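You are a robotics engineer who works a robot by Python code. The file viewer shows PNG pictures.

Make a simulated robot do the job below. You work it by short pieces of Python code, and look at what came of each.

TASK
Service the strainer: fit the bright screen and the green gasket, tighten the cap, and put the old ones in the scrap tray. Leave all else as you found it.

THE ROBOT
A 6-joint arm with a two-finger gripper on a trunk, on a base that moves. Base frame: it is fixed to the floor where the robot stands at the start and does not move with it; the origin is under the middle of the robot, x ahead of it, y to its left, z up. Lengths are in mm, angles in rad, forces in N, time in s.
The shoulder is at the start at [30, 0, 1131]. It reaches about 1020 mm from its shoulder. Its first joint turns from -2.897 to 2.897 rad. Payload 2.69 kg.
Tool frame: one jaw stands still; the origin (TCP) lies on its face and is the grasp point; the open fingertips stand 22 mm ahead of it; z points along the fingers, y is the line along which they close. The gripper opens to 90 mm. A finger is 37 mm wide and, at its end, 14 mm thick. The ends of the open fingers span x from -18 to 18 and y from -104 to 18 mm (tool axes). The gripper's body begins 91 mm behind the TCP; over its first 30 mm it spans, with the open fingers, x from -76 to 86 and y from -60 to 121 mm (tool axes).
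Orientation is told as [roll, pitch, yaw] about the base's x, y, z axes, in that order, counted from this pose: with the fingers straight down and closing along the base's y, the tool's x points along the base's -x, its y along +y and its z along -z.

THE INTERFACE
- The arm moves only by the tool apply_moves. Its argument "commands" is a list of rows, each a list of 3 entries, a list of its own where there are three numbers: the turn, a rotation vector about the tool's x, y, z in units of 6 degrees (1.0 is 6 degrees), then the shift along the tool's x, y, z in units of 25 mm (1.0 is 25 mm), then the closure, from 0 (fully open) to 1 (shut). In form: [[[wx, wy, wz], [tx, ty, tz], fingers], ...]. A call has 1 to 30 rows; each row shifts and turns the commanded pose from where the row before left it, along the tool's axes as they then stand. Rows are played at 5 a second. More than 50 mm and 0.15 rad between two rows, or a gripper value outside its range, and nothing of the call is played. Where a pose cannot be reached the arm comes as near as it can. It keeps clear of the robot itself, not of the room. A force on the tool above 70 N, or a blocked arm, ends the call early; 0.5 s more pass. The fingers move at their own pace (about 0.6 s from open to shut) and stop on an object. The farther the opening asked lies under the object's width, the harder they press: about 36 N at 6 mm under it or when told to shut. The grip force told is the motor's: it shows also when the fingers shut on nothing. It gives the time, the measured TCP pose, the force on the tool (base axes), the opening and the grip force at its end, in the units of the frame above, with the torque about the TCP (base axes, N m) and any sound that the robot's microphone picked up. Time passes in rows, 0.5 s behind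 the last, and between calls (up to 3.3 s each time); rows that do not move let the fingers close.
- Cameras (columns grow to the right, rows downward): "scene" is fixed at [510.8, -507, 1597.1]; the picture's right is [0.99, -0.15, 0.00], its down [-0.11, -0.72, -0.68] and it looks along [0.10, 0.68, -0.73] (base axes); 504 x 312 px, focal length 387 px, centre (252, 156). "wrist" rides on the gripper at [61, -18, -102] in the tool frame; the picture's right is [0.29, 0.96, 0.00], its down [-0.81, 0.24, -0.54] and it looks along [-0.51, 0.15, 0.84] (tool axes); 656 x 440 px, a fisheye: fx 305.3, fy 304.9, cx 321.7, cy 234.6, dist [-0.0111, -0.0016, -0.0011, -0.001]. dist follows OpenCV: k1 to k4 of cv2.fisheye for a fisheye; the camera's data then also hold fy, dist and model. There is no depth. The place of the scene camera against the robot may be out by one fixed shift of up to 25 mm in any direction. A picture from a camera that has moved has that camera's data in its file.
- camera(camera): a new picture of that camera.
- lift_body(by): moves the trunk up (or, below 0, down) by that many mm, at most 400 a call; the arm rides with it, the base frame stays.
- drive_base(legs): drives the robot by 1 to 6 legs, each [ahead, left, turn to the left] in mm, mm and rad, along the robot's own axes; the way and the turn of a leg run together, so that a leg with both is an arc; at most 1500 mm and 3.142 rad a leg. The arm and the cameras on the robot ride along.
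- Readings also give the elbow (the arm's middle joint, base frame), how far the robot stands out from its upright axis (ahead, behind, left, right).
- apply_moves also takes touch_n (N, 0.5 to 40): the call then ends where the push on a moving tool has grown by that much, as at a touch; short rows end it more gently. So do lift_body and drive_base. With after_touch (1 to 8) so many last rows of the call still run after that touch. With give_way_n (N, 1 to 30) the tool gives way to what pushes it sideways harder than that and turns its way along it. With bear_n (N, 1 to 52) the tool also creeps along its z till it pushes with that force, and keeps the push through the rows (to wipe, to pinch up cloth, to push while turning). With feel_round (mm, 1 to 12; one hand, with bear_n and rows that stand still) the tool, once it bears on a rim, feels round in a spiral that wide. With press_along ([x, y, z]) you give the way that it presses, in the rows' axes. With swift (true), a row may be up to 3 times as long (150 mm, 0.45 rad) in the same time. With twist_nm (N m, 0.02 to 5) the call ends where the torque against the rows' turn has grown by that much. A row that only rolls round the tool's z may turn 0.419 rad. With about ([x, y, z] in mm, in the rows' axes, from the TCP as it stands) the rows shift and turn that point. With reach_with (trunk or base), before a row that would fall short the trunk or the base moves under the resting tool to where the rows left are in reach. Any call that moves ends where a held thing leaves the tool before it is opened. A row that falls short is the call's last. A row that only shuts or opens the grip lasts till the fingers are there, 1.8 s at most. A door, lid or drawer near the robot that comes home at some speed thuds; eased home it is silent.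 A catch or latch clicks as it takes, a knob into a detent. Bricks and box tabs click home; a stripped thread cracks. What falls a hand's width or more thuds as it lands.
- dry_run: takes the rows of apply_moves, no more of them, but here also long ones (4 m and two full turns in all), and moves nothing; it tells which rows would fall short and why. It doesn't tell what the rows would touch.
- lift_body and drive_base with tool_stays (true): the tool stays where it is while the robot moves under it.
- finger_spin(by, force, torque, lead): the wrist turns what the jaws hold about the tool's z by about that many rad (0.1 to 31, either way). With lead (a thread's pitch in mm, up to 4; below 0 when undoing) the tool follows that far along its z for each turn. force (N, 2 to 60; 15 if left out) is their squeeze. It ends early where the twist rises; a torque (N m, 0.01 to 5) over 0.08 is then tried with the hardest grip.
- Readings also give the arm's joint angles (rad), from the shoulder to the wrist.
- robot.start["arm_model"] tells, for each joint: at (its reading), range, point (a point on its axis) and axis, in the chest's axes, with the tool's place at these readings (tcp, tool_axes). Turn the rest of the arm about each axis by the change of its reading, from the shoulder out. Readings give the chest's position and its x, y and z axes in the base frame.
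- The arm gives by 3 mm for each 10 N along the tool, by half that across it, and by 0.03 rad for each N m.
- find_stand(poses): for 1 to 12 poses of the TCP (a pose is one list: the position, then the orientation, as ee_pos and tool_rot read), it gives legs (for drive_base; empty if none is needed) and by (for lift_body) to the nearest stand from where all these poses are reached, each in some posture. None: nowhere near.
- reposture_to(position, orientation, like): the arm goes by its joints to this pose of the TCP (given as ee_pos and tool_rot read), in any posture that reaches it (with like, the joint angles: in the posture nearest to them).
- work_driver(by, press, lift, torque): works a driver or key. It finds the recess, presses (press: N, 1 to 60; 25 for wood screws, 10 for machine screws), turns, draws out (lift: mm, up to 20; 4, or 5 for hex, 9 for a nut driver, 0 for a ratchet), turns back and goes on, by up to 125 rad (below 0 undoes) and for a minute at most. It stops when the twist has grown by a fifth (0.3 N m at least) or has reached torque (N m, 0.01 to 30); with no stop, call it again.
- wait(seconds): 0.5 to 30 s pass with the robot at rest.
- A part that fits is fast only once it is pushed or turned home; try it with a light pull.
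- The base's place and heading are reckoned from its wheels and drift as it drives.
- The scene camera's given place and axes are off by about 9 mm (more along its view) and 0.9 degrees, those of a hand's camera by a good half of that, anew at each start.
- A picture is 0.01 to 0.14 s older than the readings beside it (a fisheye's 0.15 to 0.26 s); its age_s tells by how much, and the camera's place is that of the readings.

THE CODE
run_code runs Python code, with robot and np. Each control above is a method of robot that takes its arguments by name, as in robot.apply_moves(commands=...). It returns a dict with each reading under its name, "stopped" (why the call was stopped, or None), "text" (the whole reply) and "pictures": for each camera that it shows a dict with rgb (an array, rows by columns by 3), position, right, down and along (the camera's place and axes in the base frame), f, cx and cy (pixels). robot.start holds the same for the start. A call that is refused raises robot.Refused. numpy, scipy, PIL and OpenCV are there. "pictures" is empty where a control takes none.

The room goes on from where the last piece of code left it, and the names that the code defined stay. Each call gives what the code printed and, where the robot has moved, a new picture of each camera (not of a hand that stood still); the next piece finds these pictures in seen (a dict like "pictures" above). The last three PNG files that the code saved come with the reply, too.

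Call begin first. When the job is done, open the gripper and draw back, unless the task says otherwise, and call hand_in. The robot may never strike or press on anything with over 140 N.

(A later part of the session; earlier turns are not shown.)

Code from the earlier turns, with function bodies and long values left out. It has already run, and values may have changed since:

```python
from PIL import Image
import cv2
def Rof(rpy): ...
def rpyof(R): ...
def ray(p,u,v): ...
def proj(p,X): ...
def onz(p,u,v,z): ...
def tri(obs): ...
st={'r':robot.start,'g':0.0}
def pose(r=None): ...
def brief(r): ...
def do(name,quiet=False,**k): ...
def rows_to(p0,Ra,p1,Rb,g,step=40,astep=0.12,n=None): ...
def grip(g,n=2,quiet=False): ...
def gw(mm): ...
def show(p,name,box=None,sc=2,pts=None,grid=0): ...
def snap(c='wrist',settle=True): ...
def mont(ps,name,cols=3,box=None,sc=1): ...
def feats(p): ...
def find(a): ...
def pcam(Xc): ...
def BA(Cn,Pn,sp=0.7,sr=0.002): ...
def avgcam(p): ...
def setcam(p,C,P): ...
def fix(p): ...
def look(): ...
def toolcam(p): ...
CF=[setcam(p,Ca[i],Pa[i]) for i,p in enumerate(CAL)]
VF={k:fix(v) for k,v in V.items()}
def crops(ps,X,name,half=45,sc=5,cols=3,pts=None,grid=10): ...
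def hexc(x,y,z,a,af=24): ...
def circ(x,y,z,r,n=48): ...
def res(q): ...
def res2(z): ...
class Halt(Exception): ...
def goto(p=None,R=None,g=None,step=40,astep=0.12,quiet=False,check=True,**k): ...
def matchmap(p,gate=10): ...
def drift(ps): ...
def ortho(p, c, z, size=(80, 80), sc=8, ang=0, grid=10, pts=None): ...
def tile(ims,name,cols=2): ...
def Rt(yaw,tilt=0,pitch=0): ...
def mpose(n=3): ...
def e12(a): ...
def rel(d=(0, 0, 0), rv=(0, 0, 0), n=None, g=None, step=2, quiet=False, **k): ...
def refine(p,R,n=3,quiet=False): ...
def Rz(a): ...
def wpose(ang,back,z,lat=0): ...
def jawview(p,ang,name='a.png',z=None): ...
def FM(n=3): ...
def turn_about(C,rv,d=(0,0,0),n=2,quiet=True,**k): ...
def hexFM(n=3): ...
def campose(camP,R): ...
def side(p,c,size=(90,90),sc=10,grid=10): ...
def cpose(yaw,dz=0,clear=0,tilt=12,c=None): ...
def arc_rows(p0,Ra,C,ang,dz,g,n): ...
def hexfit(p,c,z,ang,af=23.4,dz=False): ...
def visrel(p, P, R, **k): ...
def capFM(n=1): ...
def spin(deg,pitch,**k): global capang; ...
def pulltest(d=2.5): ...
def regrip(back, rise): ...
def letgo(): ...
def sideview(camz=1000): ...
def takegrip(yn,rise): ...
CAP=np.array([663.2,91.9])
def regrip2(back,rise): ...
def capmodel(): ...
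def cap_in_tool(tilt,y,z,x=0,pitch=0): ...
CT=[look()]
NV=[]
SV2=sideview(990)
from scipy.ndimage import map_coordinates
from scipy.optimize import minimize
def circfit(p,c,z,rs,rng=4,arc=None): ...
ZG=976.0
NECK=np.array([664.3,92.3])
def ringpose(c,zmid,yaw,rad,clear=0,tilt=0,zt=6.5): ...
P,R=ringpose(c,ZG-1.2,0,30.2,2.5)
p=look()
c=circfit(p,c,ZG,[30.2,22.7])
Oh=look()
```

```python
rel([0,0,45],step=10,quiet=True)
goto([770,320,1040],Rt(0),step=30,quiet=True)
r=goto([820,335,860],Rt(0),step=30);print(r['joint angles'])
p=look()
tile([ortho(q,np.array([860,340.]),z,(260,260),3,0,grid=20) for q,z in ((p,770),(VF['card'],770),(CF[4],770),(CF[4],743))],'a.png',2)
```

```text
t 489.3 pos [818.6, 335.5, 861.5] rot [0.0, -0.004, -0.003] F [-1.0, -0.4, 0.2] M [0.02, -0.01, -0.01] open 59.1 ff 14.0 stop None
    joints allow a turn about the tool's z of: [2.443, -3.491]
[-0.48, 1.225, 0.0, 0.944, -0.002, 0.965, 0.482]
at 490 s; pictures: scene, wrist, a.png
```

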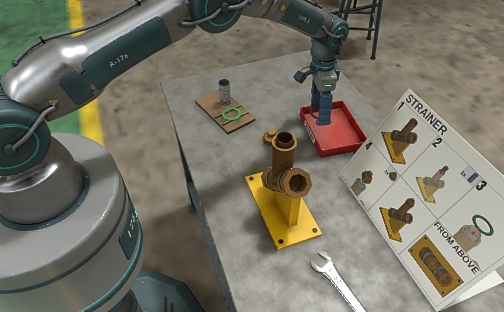

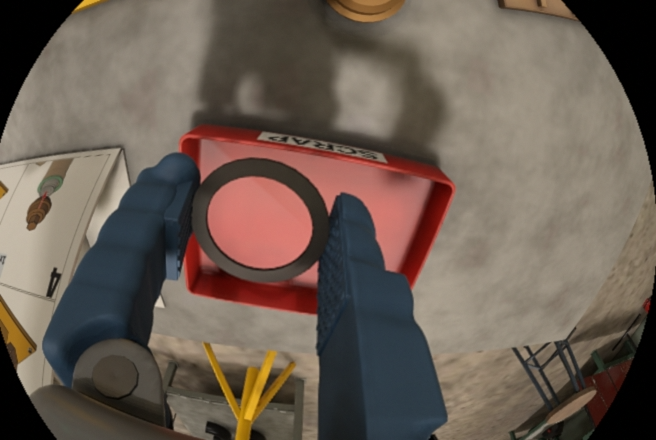

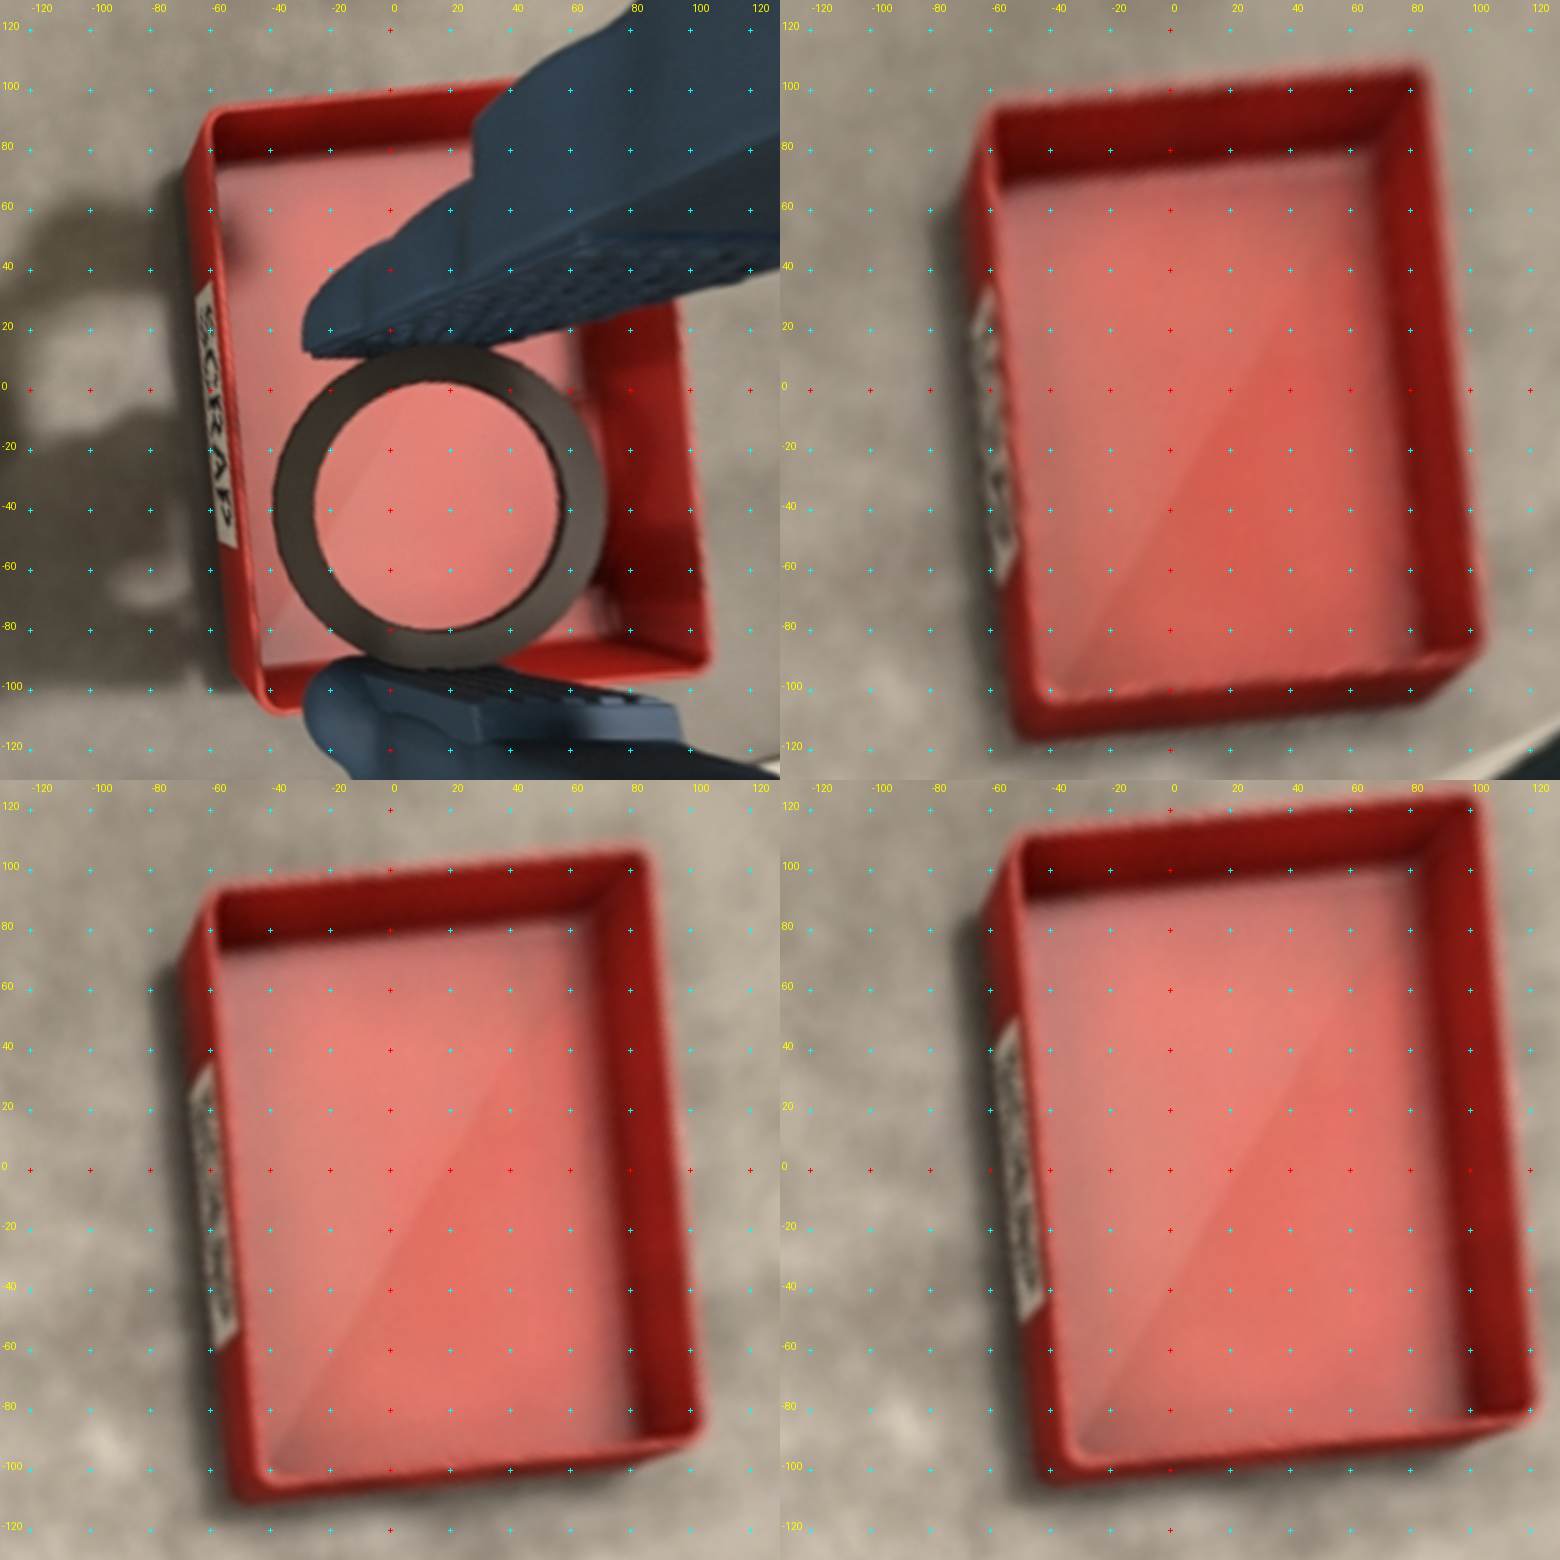

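```python
RT=Rof([0.08,-0.2,0.05])
p0,Ra=pose()
print(robot.dry_run(commands=rows_to(p0,Ra,[850,398,768],RT,st['g'],n=6))['text'])
goto([850,398,830],RT,step=20)
r=goto([850,398,771],RT,step=5,touch_n=4)
grip(gw(68),3,quiet=True)
rel([0,0,70],step=15,quiet=True)
show(look(),'a.png')
```

```text
every row is in reach
t 491.2 pos [851.5, 397.7, 828.1] rot [0.074, -0.2, 0.052] F [0.4, 0.5, 0.6] M [0.0, -0.04, -0.02] open 59.1 ff 14.1 stop None
    joints allow a turn about the tool's z of: [2.443, -3.491]
t 494.7 pos [849.6, 399.0, 774.0] rot [0.087, -0.201, 0.05] F [0.7, 0.2, 0.3] M [-0.01, -0.02, -0.01] open 59.1 ff 13.9 stop None
    joints allow a turn about the tool's z of: [2.443, -3.491]
at 498 s; pictures: scene, wrist, a.png
```

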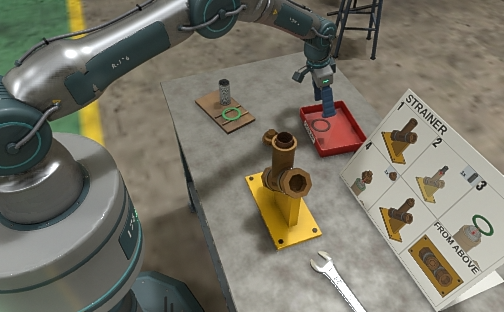

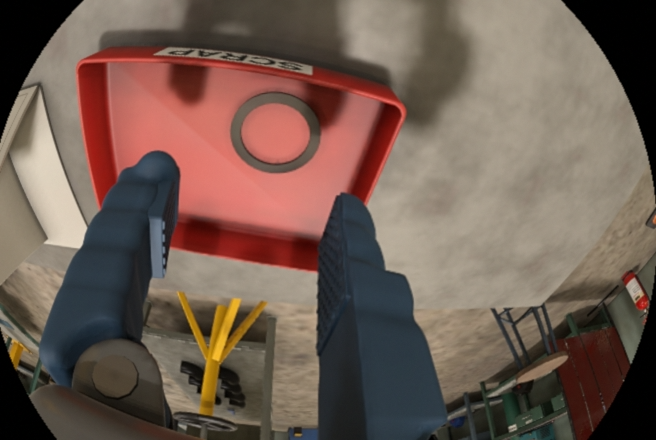

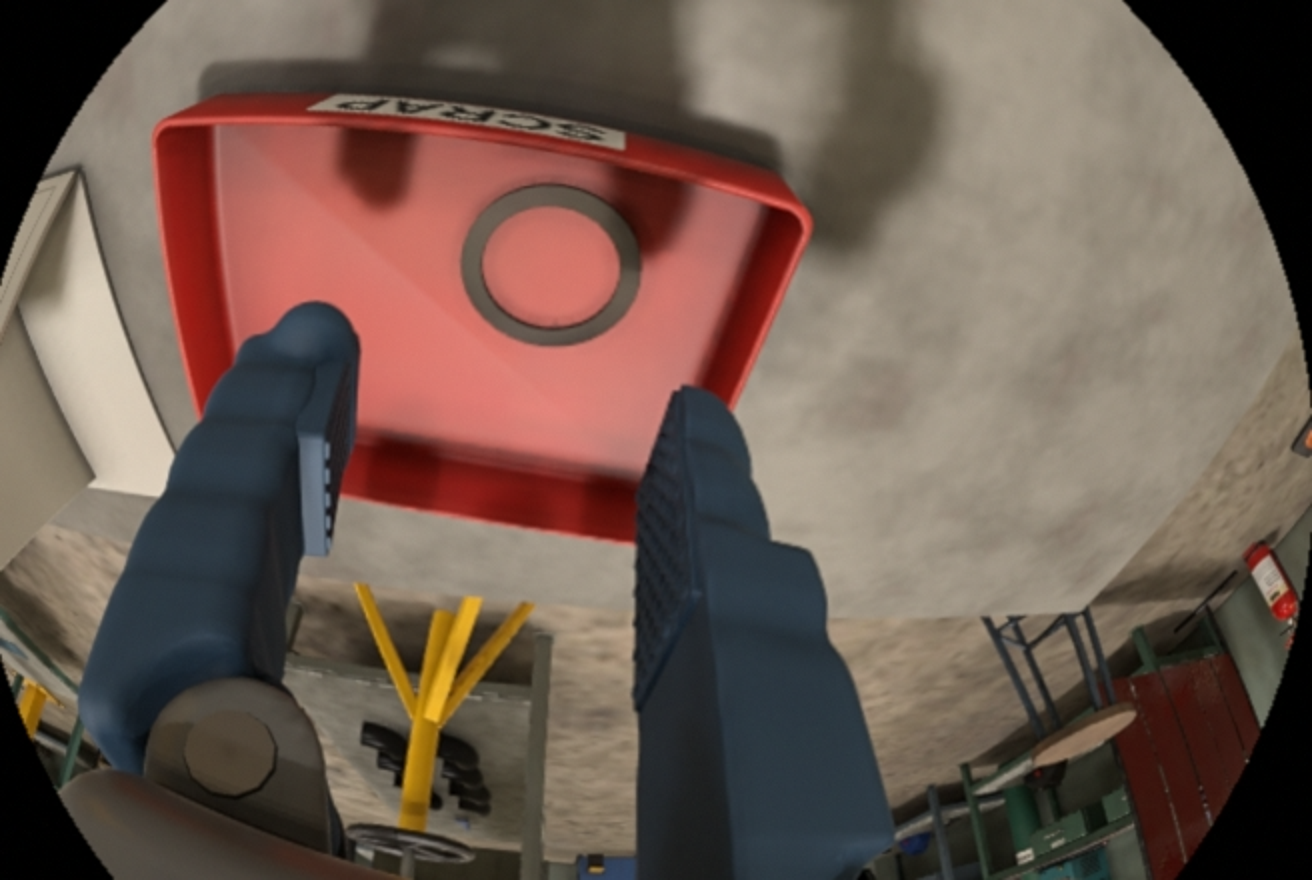

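```python
goto([780,330,1050],Rt(0),quiet=True)
ZSC=989.0
def scpose(c,ztop,yaw,clear=0,tilt=3,depth=14):
    R=Rt(yaw,tilt);a1,a2=e12(yaw)
    zt=22-depth
    return np.r_[c[:2],ztop]+a2*(19+clear)-R[:,2]*zt,R
P,R=scpose(NECK,ZSC+55,0,3);goto(P,R,g=gw(46),quiet=True)
P,R=scpose(NECK,ZSC+22,0,3);goto(P,R,step=10,quiet=True)
p=look();c=circfit(p,NECK,ZSC,[19,17.7]);print(c)
P,R=scpose(c,ZSC+2,0,3);r=visrel(p,P,R,step=3,touch_n=4)
p=look();c=circfit(p,c,ZSC,[19,17.7]);print(c,p['pt']-scpose(c,ZSC,0)[0])
tile([ortho(p,c,ZSC,(80,80),8,0,pts=circ(*c,ZSC,19)),ortho(p,c,973.5,(80,80),8,0,pts=circ(*c,973.5,27.7))],'a.png')
```

```text
[664.275  91.358]
t 505.6 pos [664.6, 113.4, 999.9] rot [0.054, 0.002, 0.002] F [0.4, -0.2, -0.9] M [0.0, 0.0, 0.0] open 46.4 ff 0.0 stop None
    joints allow a turn about the tool's z of: [2.793, -3.142]
[663.623  91.85 ] [0.81  3.01  3.036]
at 506 s; pictures: scene, wrist, a.png
```

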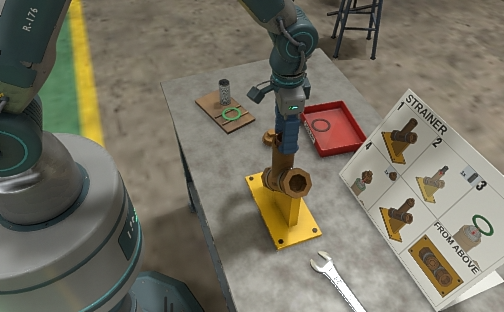

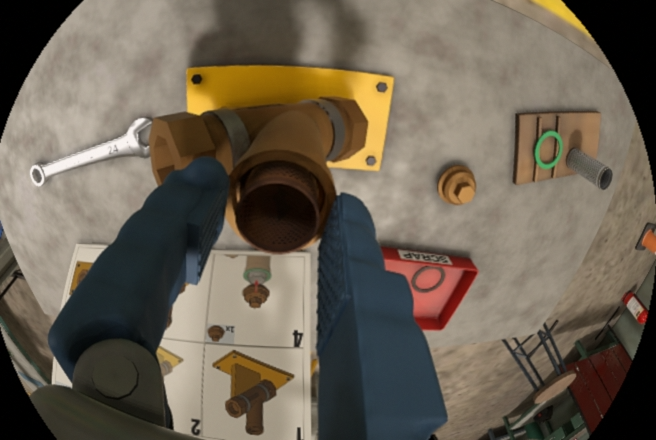

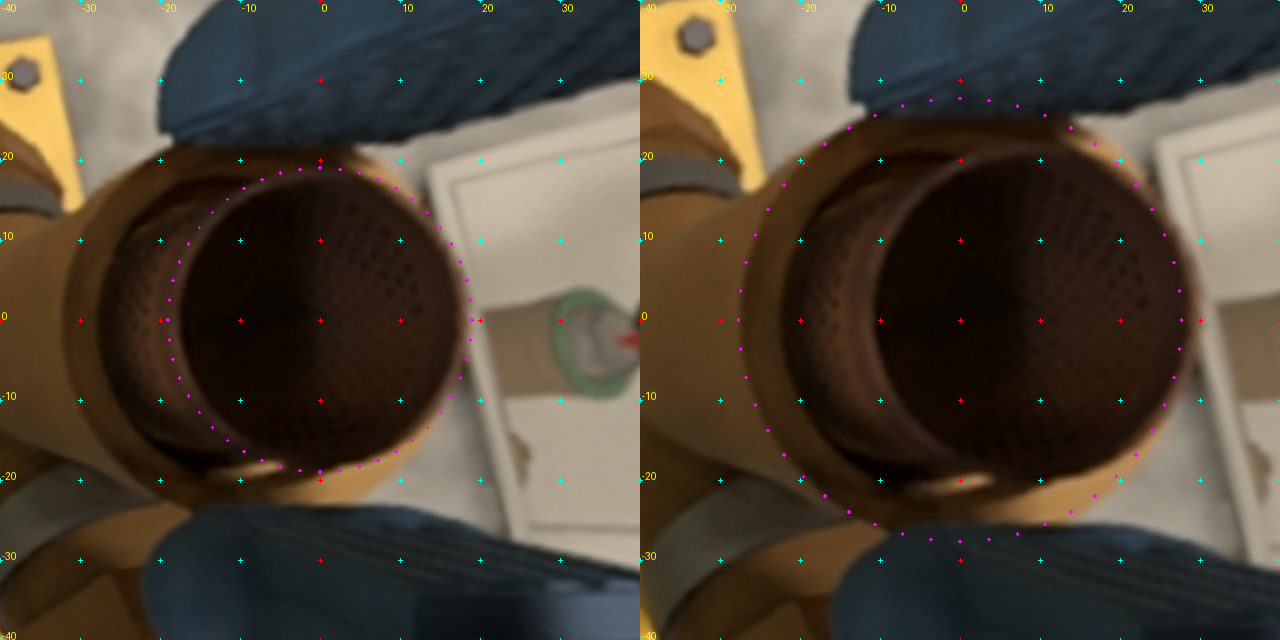

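```python
rel([-0.8,-2.5,0],n=2,quiet=True)
r=rel([0,0,-8],step=1,touch_n=2.5)
zrim=look()['pt'][2]-22;print('rim z',zrim)
rel([0,0,1.0],n=1,quiet=True)
grip(gw(41),2,quiet=True);grip(gw(34),4)
Sg=look()
r=rel([0,0,15],step=2,touch_n=6);print(FM(1))
if not r['stopped']:
    r=rel([0,0,75],step=4,touch_n=6);print(FM(1))
Sh=look();show(Sh,'a.png',(180,80,380,280),5)
show(snap('scene',False),'b.png',(250,70,320,170),10)
```

```text
t 508.2 pos [662.0, 111.0, 997.3] rot [0.054, 0.002, 0.002] F [-1.0, -0.8, 1.1] M [-0.02, -0.04, -0.01] open 46.4 ff 0.0 stop stopped in row 5: the force on the tool changed by as much as was asked; the commanded pose now lies on the row's line, as far along as the tool got
    joints allow a turn about the tool's z of: [2.793, -3.142] | stopped in row 5: the force on the tool changed by as much as was asked; the commanded pose now lies on the row's line, as far along as the tool got
rim z 975.4178632337794
t 511.4 pos [662.3, 110.4, 997.8] rot [0.051, 0.004, 0.0] F [0.3, 0.4, 0.1] M [-0.03, 0.03, -0.01] open 36.8 ff 14.1 stop None
    mean force: [-0.13, -0.21, 0.07] | joints allow a turn about the tool's z of: [2.793, -3.142]
t 514.1 pos [662.9, 110.7, 1013.8] rot [0.051, 0.004, 0.0] F [-0.3, 0.0, 0.4] M [-0.01, -0.02, 0.0] open 36.8 ff 13.4 stop None
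    joints allow a turn about the tool's z of: [2.793, -3.142]
(array([-0.1 , -0.01, -0.17]), array([0.03, 0.  , 0.01]))
t 518.8 pos [663.2, 111.6, 1088.4] rot [0.051, 0.004, 0.0] F [-0.2, -0.9, 0.3] M [0.03, 0.0, -0.01] open 36.8 ff 13.6 stop None
    joints allow a turn about the tool's z of: [2.793, -3.142]
(array([ 0.29, -0.19, -0.36]), array([ 0.02,  0.01, -0.01]))
at 520 s; pictures: scene, wrist, a.png, b.png
```

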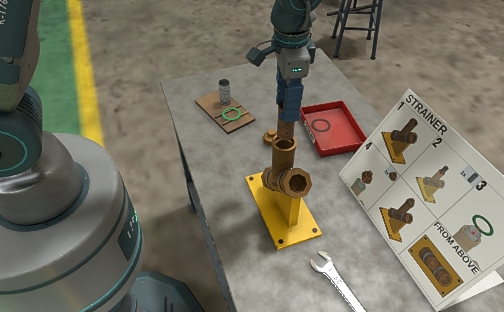

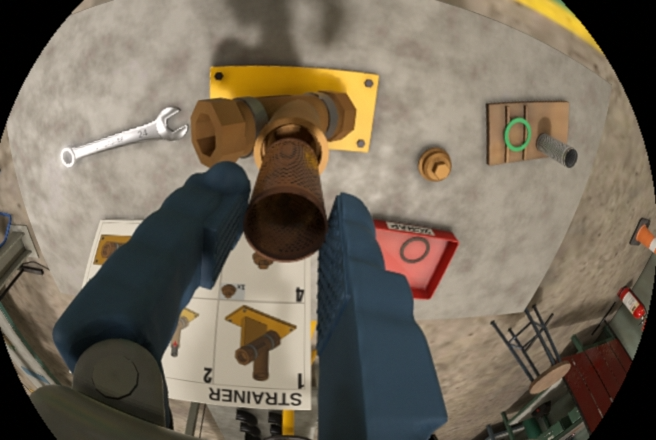

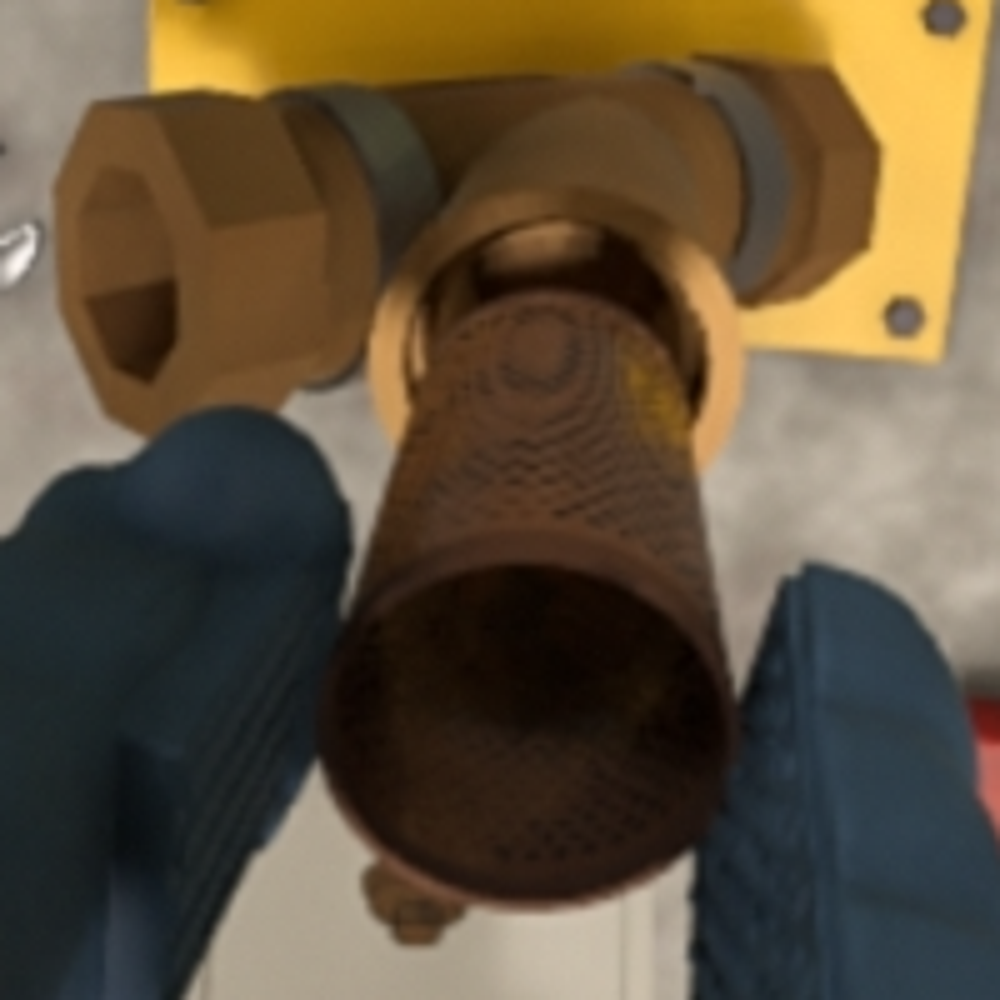

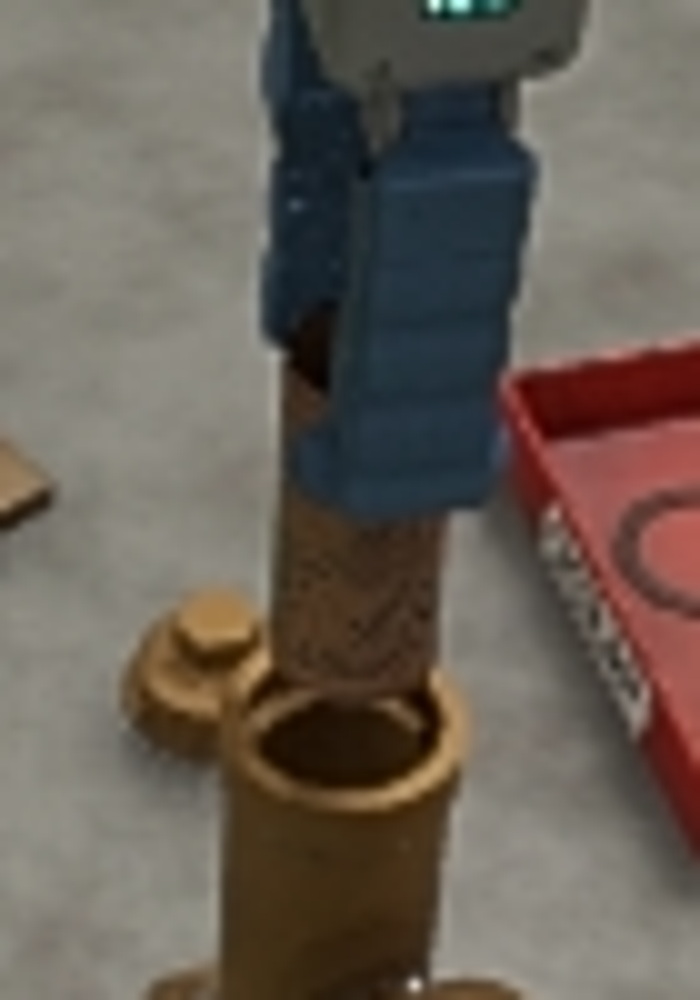

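```python
rel([0,0,30],step=10,quiet=True)
goto([790,300,1100],Rt(0,3),step=30,quiet=True)
goto([852,312,875],Rt(0,3),step=30)
p=look();show(p,'a.png')
r=rel([0,0,-50],step=2,touch_n=2.5)
print(FM(1))
```

```text
t 525.2 pos [850.6, 314.7, 876.2] rot [0.053, -0.002, -0.001] F [0.6, -0.1, 0.3] M [0.02, -0.02, -0.01] open 36.8 ff 13.8 stop None
    joints allow a turn about the tool's z of: [2.618, -3.316]
t 530.7 pos [851.2, 313.3, 834.2] rot [0.053, 0.0, -0.001] F [0.7, -0.3, -0.3] M [0.05, -0.03, 0.02] open 36.8 ff 13.7 stop stopped in row 22: the force on the tool changed by as much as was asked; the commanded pose now lies on the row's line, as far along as the tool got
    joints allow a turn about the tool's z of: [2.618, -3.316] | stopped in row 22: the force on the tool changed by as much as was asked; the commanded pose now lies on the row's line, as far along as the tool got
(array([ 0.41, -0.26, -0.16]), array([ 0.01,  0.02, -0.01]))
at 531 s; pictures: scene, wrist, a.png
```

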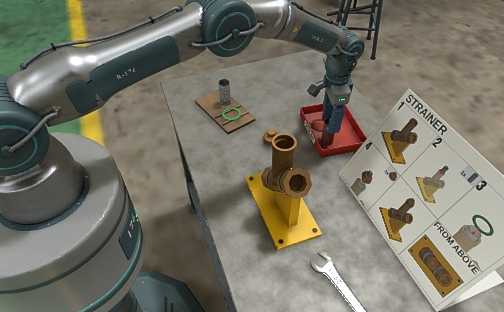

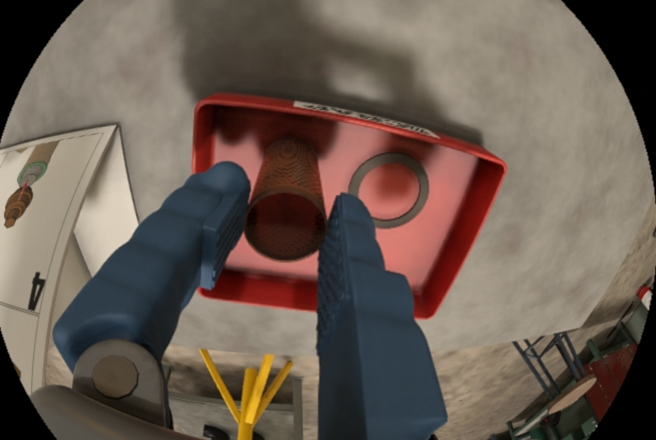

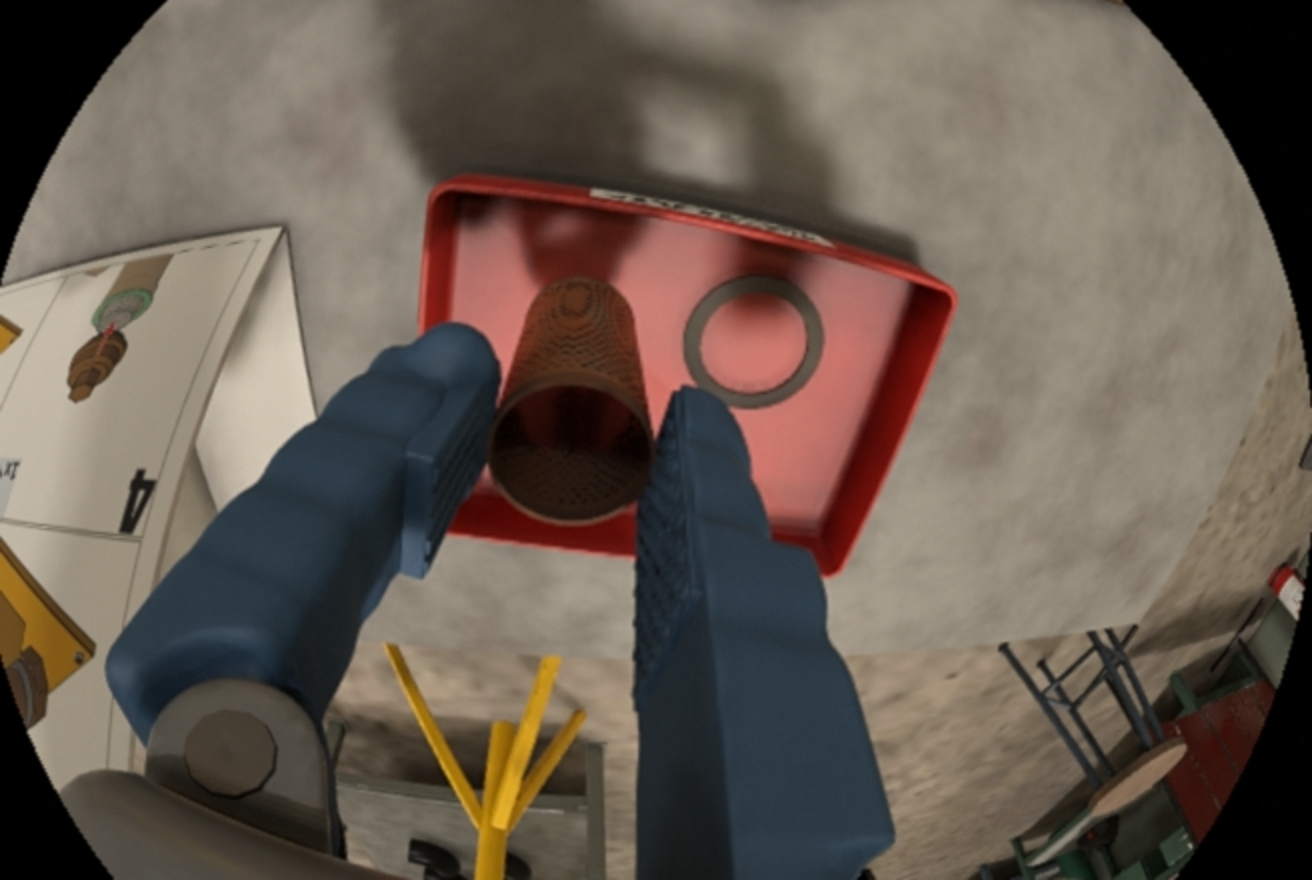

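```python
rel([0,0,0],n=3,g=gw(46),quiet=True)
rel([0,3,0.5],n=2,quiet=True)
rel([0,0,50],step=8,quiet=True)
show(look(),'c.png')
goto([760,420,960],Rt(0.2),g=gw(70),quiet=True)
BV=[]
for yaw,c_,off in ((0.5,(568,490,800),(0,-35,95)),(-0.4,(568,490,800),(10,-35,95))):
    R=Rt(yaw);goto(np.array(c_)-R@np.array(off),R,quiet=True);BV.append(look())
NS=np.array([561,520.]);NG=np.array([574,451.7])
tile([ortho(p,NS,z,(70,70),7,0) for z in (826,834) for p in BV],'a.png',2)
tile([ortho(p,NG,z,(130,130),5,np.radians(29)) for z in (749,759) for p in BV],'b.png',2)
```

```text
at 542 s; pictures: scene, wrist, c.png, a.png, b.png
```

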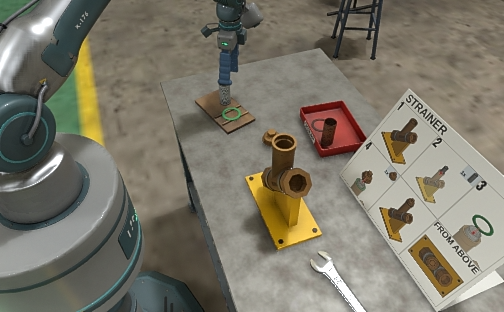

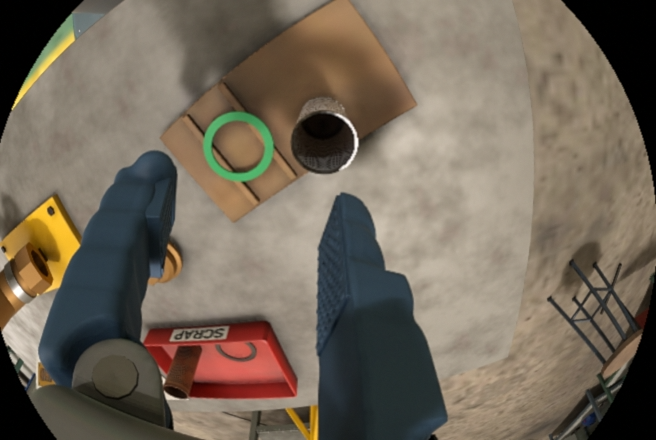

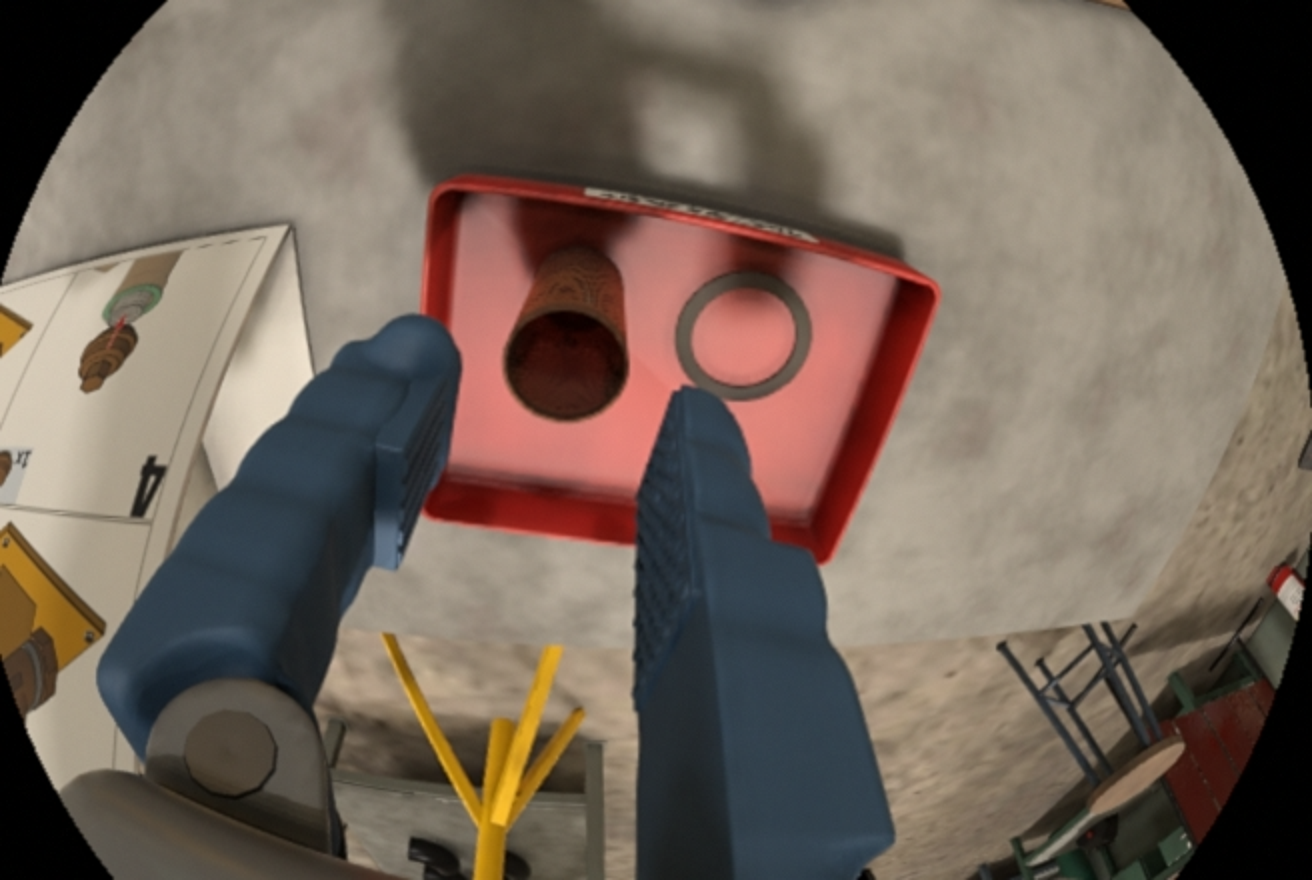

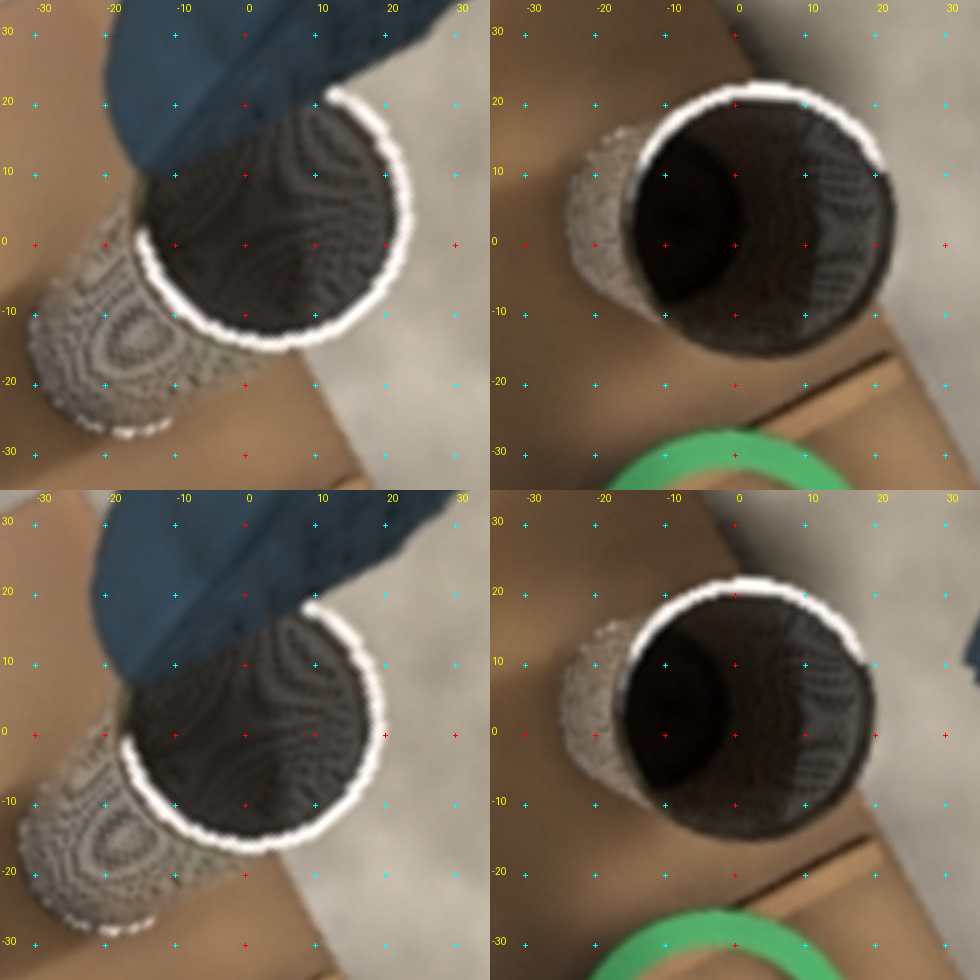

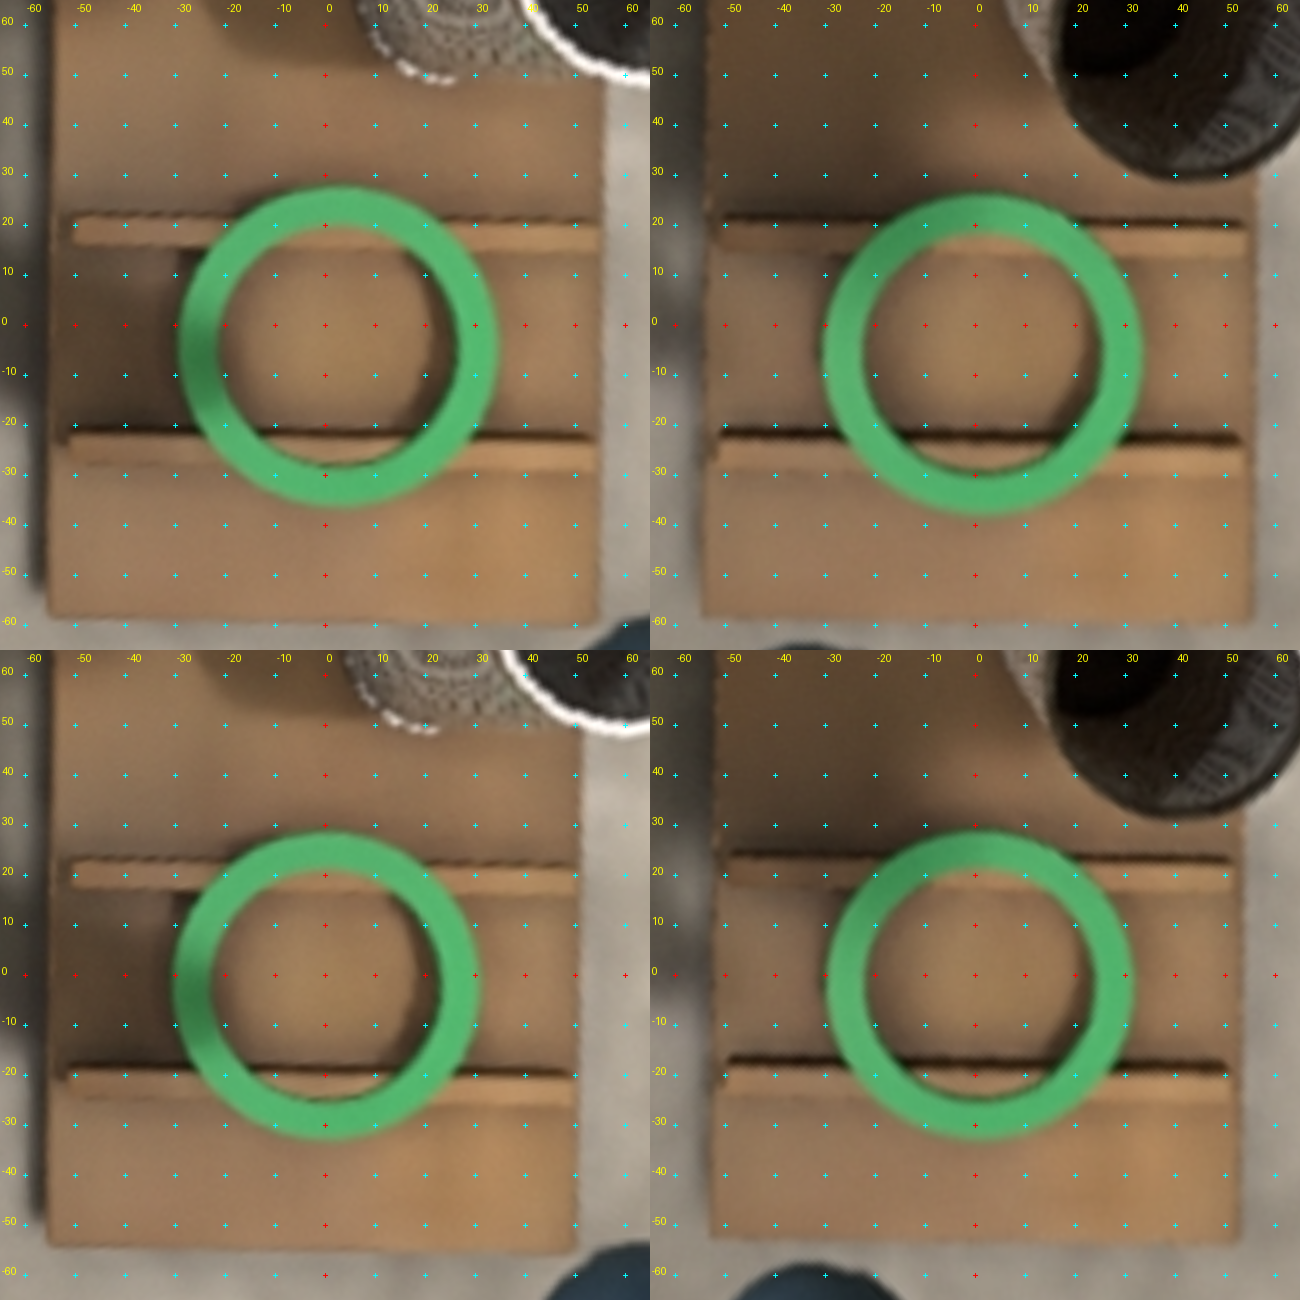

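```python
NS=np.array([563.3,523.5]);ZN=831.0
P,R=scpose(NS,ZN+45,0,4);goto(P,R,g=gw(47),quiet=True)
P,R=scpose(NS,ZN+22,0,4);goto(P,R,step=10,quiet=True)
p=look();c=circfit(p,NS,ZN,[19,17.7]);print(c)
P,R=scpose(c,ZN,0,3.5);r=visrel(p,P,R,step=3,touch_n=3)
p=look();c=circfit(p,c,ZN,[19,17.7]);d=p['pt']-scpose(c,ZN,0)[0];print(c,d)
tile([ortho(p,c,ZN,(80,80),8,0,pts=circ(*c,ZN,19)),ortho(p,c,750,(80,80),8,0,pts=circ(*c,750,19))],'a.png')
```

```text
[563.251 523.213]
t 547.2 pos [562.1, 547.5, 840.4] rot [0.052, 0.001, 0.003] F [0.0, -0.4, 0.3] M [0.0, 0.01, 0.0] open 46.7 ff 0.0 stop None
    joints allow a turn about the tool's z of: [2.094, -3.84]
[563.656 524.335] [-1.737  4.493  1.145]
at 548 s; pictures: scene, wrist, a.png
```

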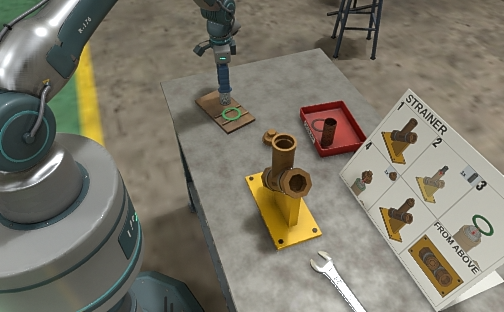

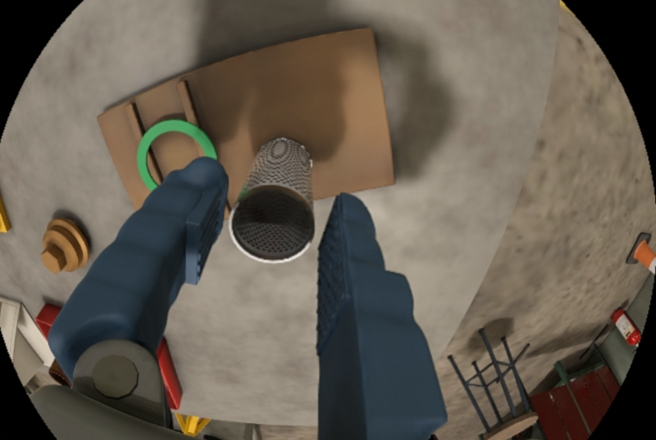

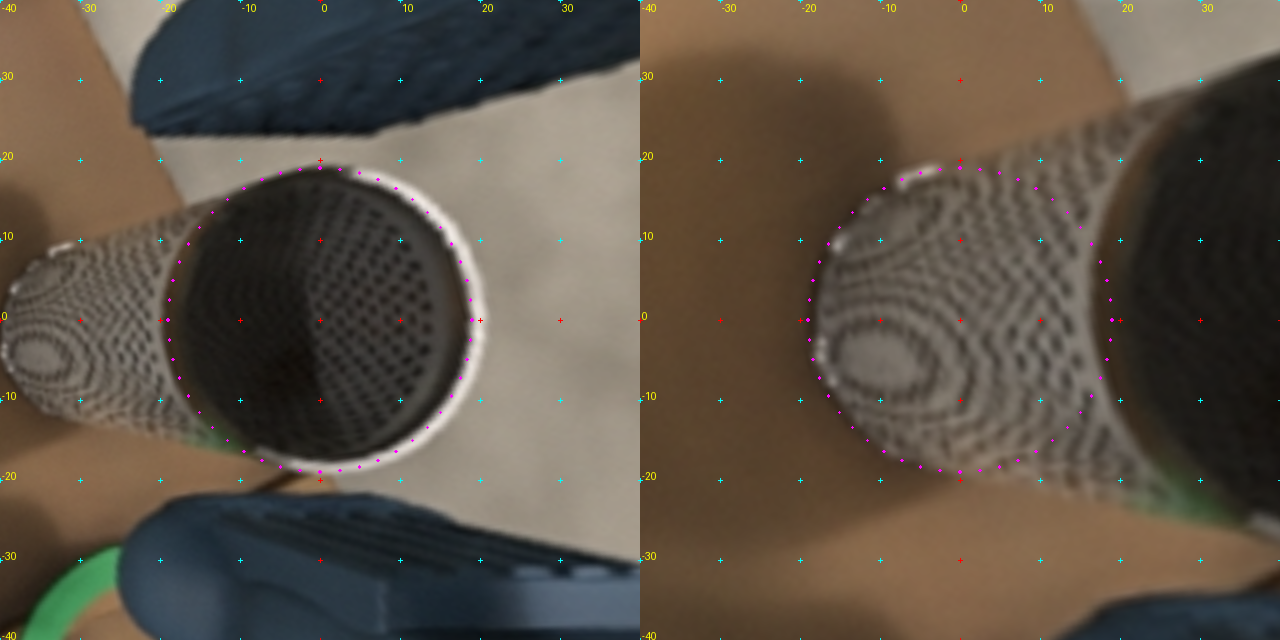

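```python
rel([2.0,-3.8,-0.5],n=3,quiet=True)
grip(gw(42),2,quiet=True);grip(gw(38.5),2,quiet=True);grip(gw(33.5),4)
Ng=look()
r=rel([0,0,30],step=3);print(FM(1))
Nh=look()
ims=[]
for q in (Sh,Ng,Nh):
    show(q,'a.png',(220,120,350,280),5,None,10);ims.append(Image.open('a.png').copy())
tile(ims,'a.png',3)
```

```text
t 551.9 pos [563.4, 542.6, 838.4] rot [0.056, 0.0, 0.001] F [0.9, -0.3, -0.3] M [0.01, 0.03, 0.02] open 36.0 ff 14.2 stop None
    mean force: [0.07, -0.09, 0.06] | joints allow a turn about the tool's z of: [2.094, -3.84]
t 554.8 pos [563.3, 542.4, 869.5] rot [0.056, 0.0, 0.001] F [-0.7, -0.5, 0.6] M [0.01, 0.0, -0.05] open 36.0 ff 14.3 stop None
    joints allow a turn about the tool's z of: [2.094, -3.84]
(array([ 0.13, -0.02, -0.39]), array([-0.02,  0.04,  0.03]))
at 556 s; pictures: scene, wrist, a.png
```

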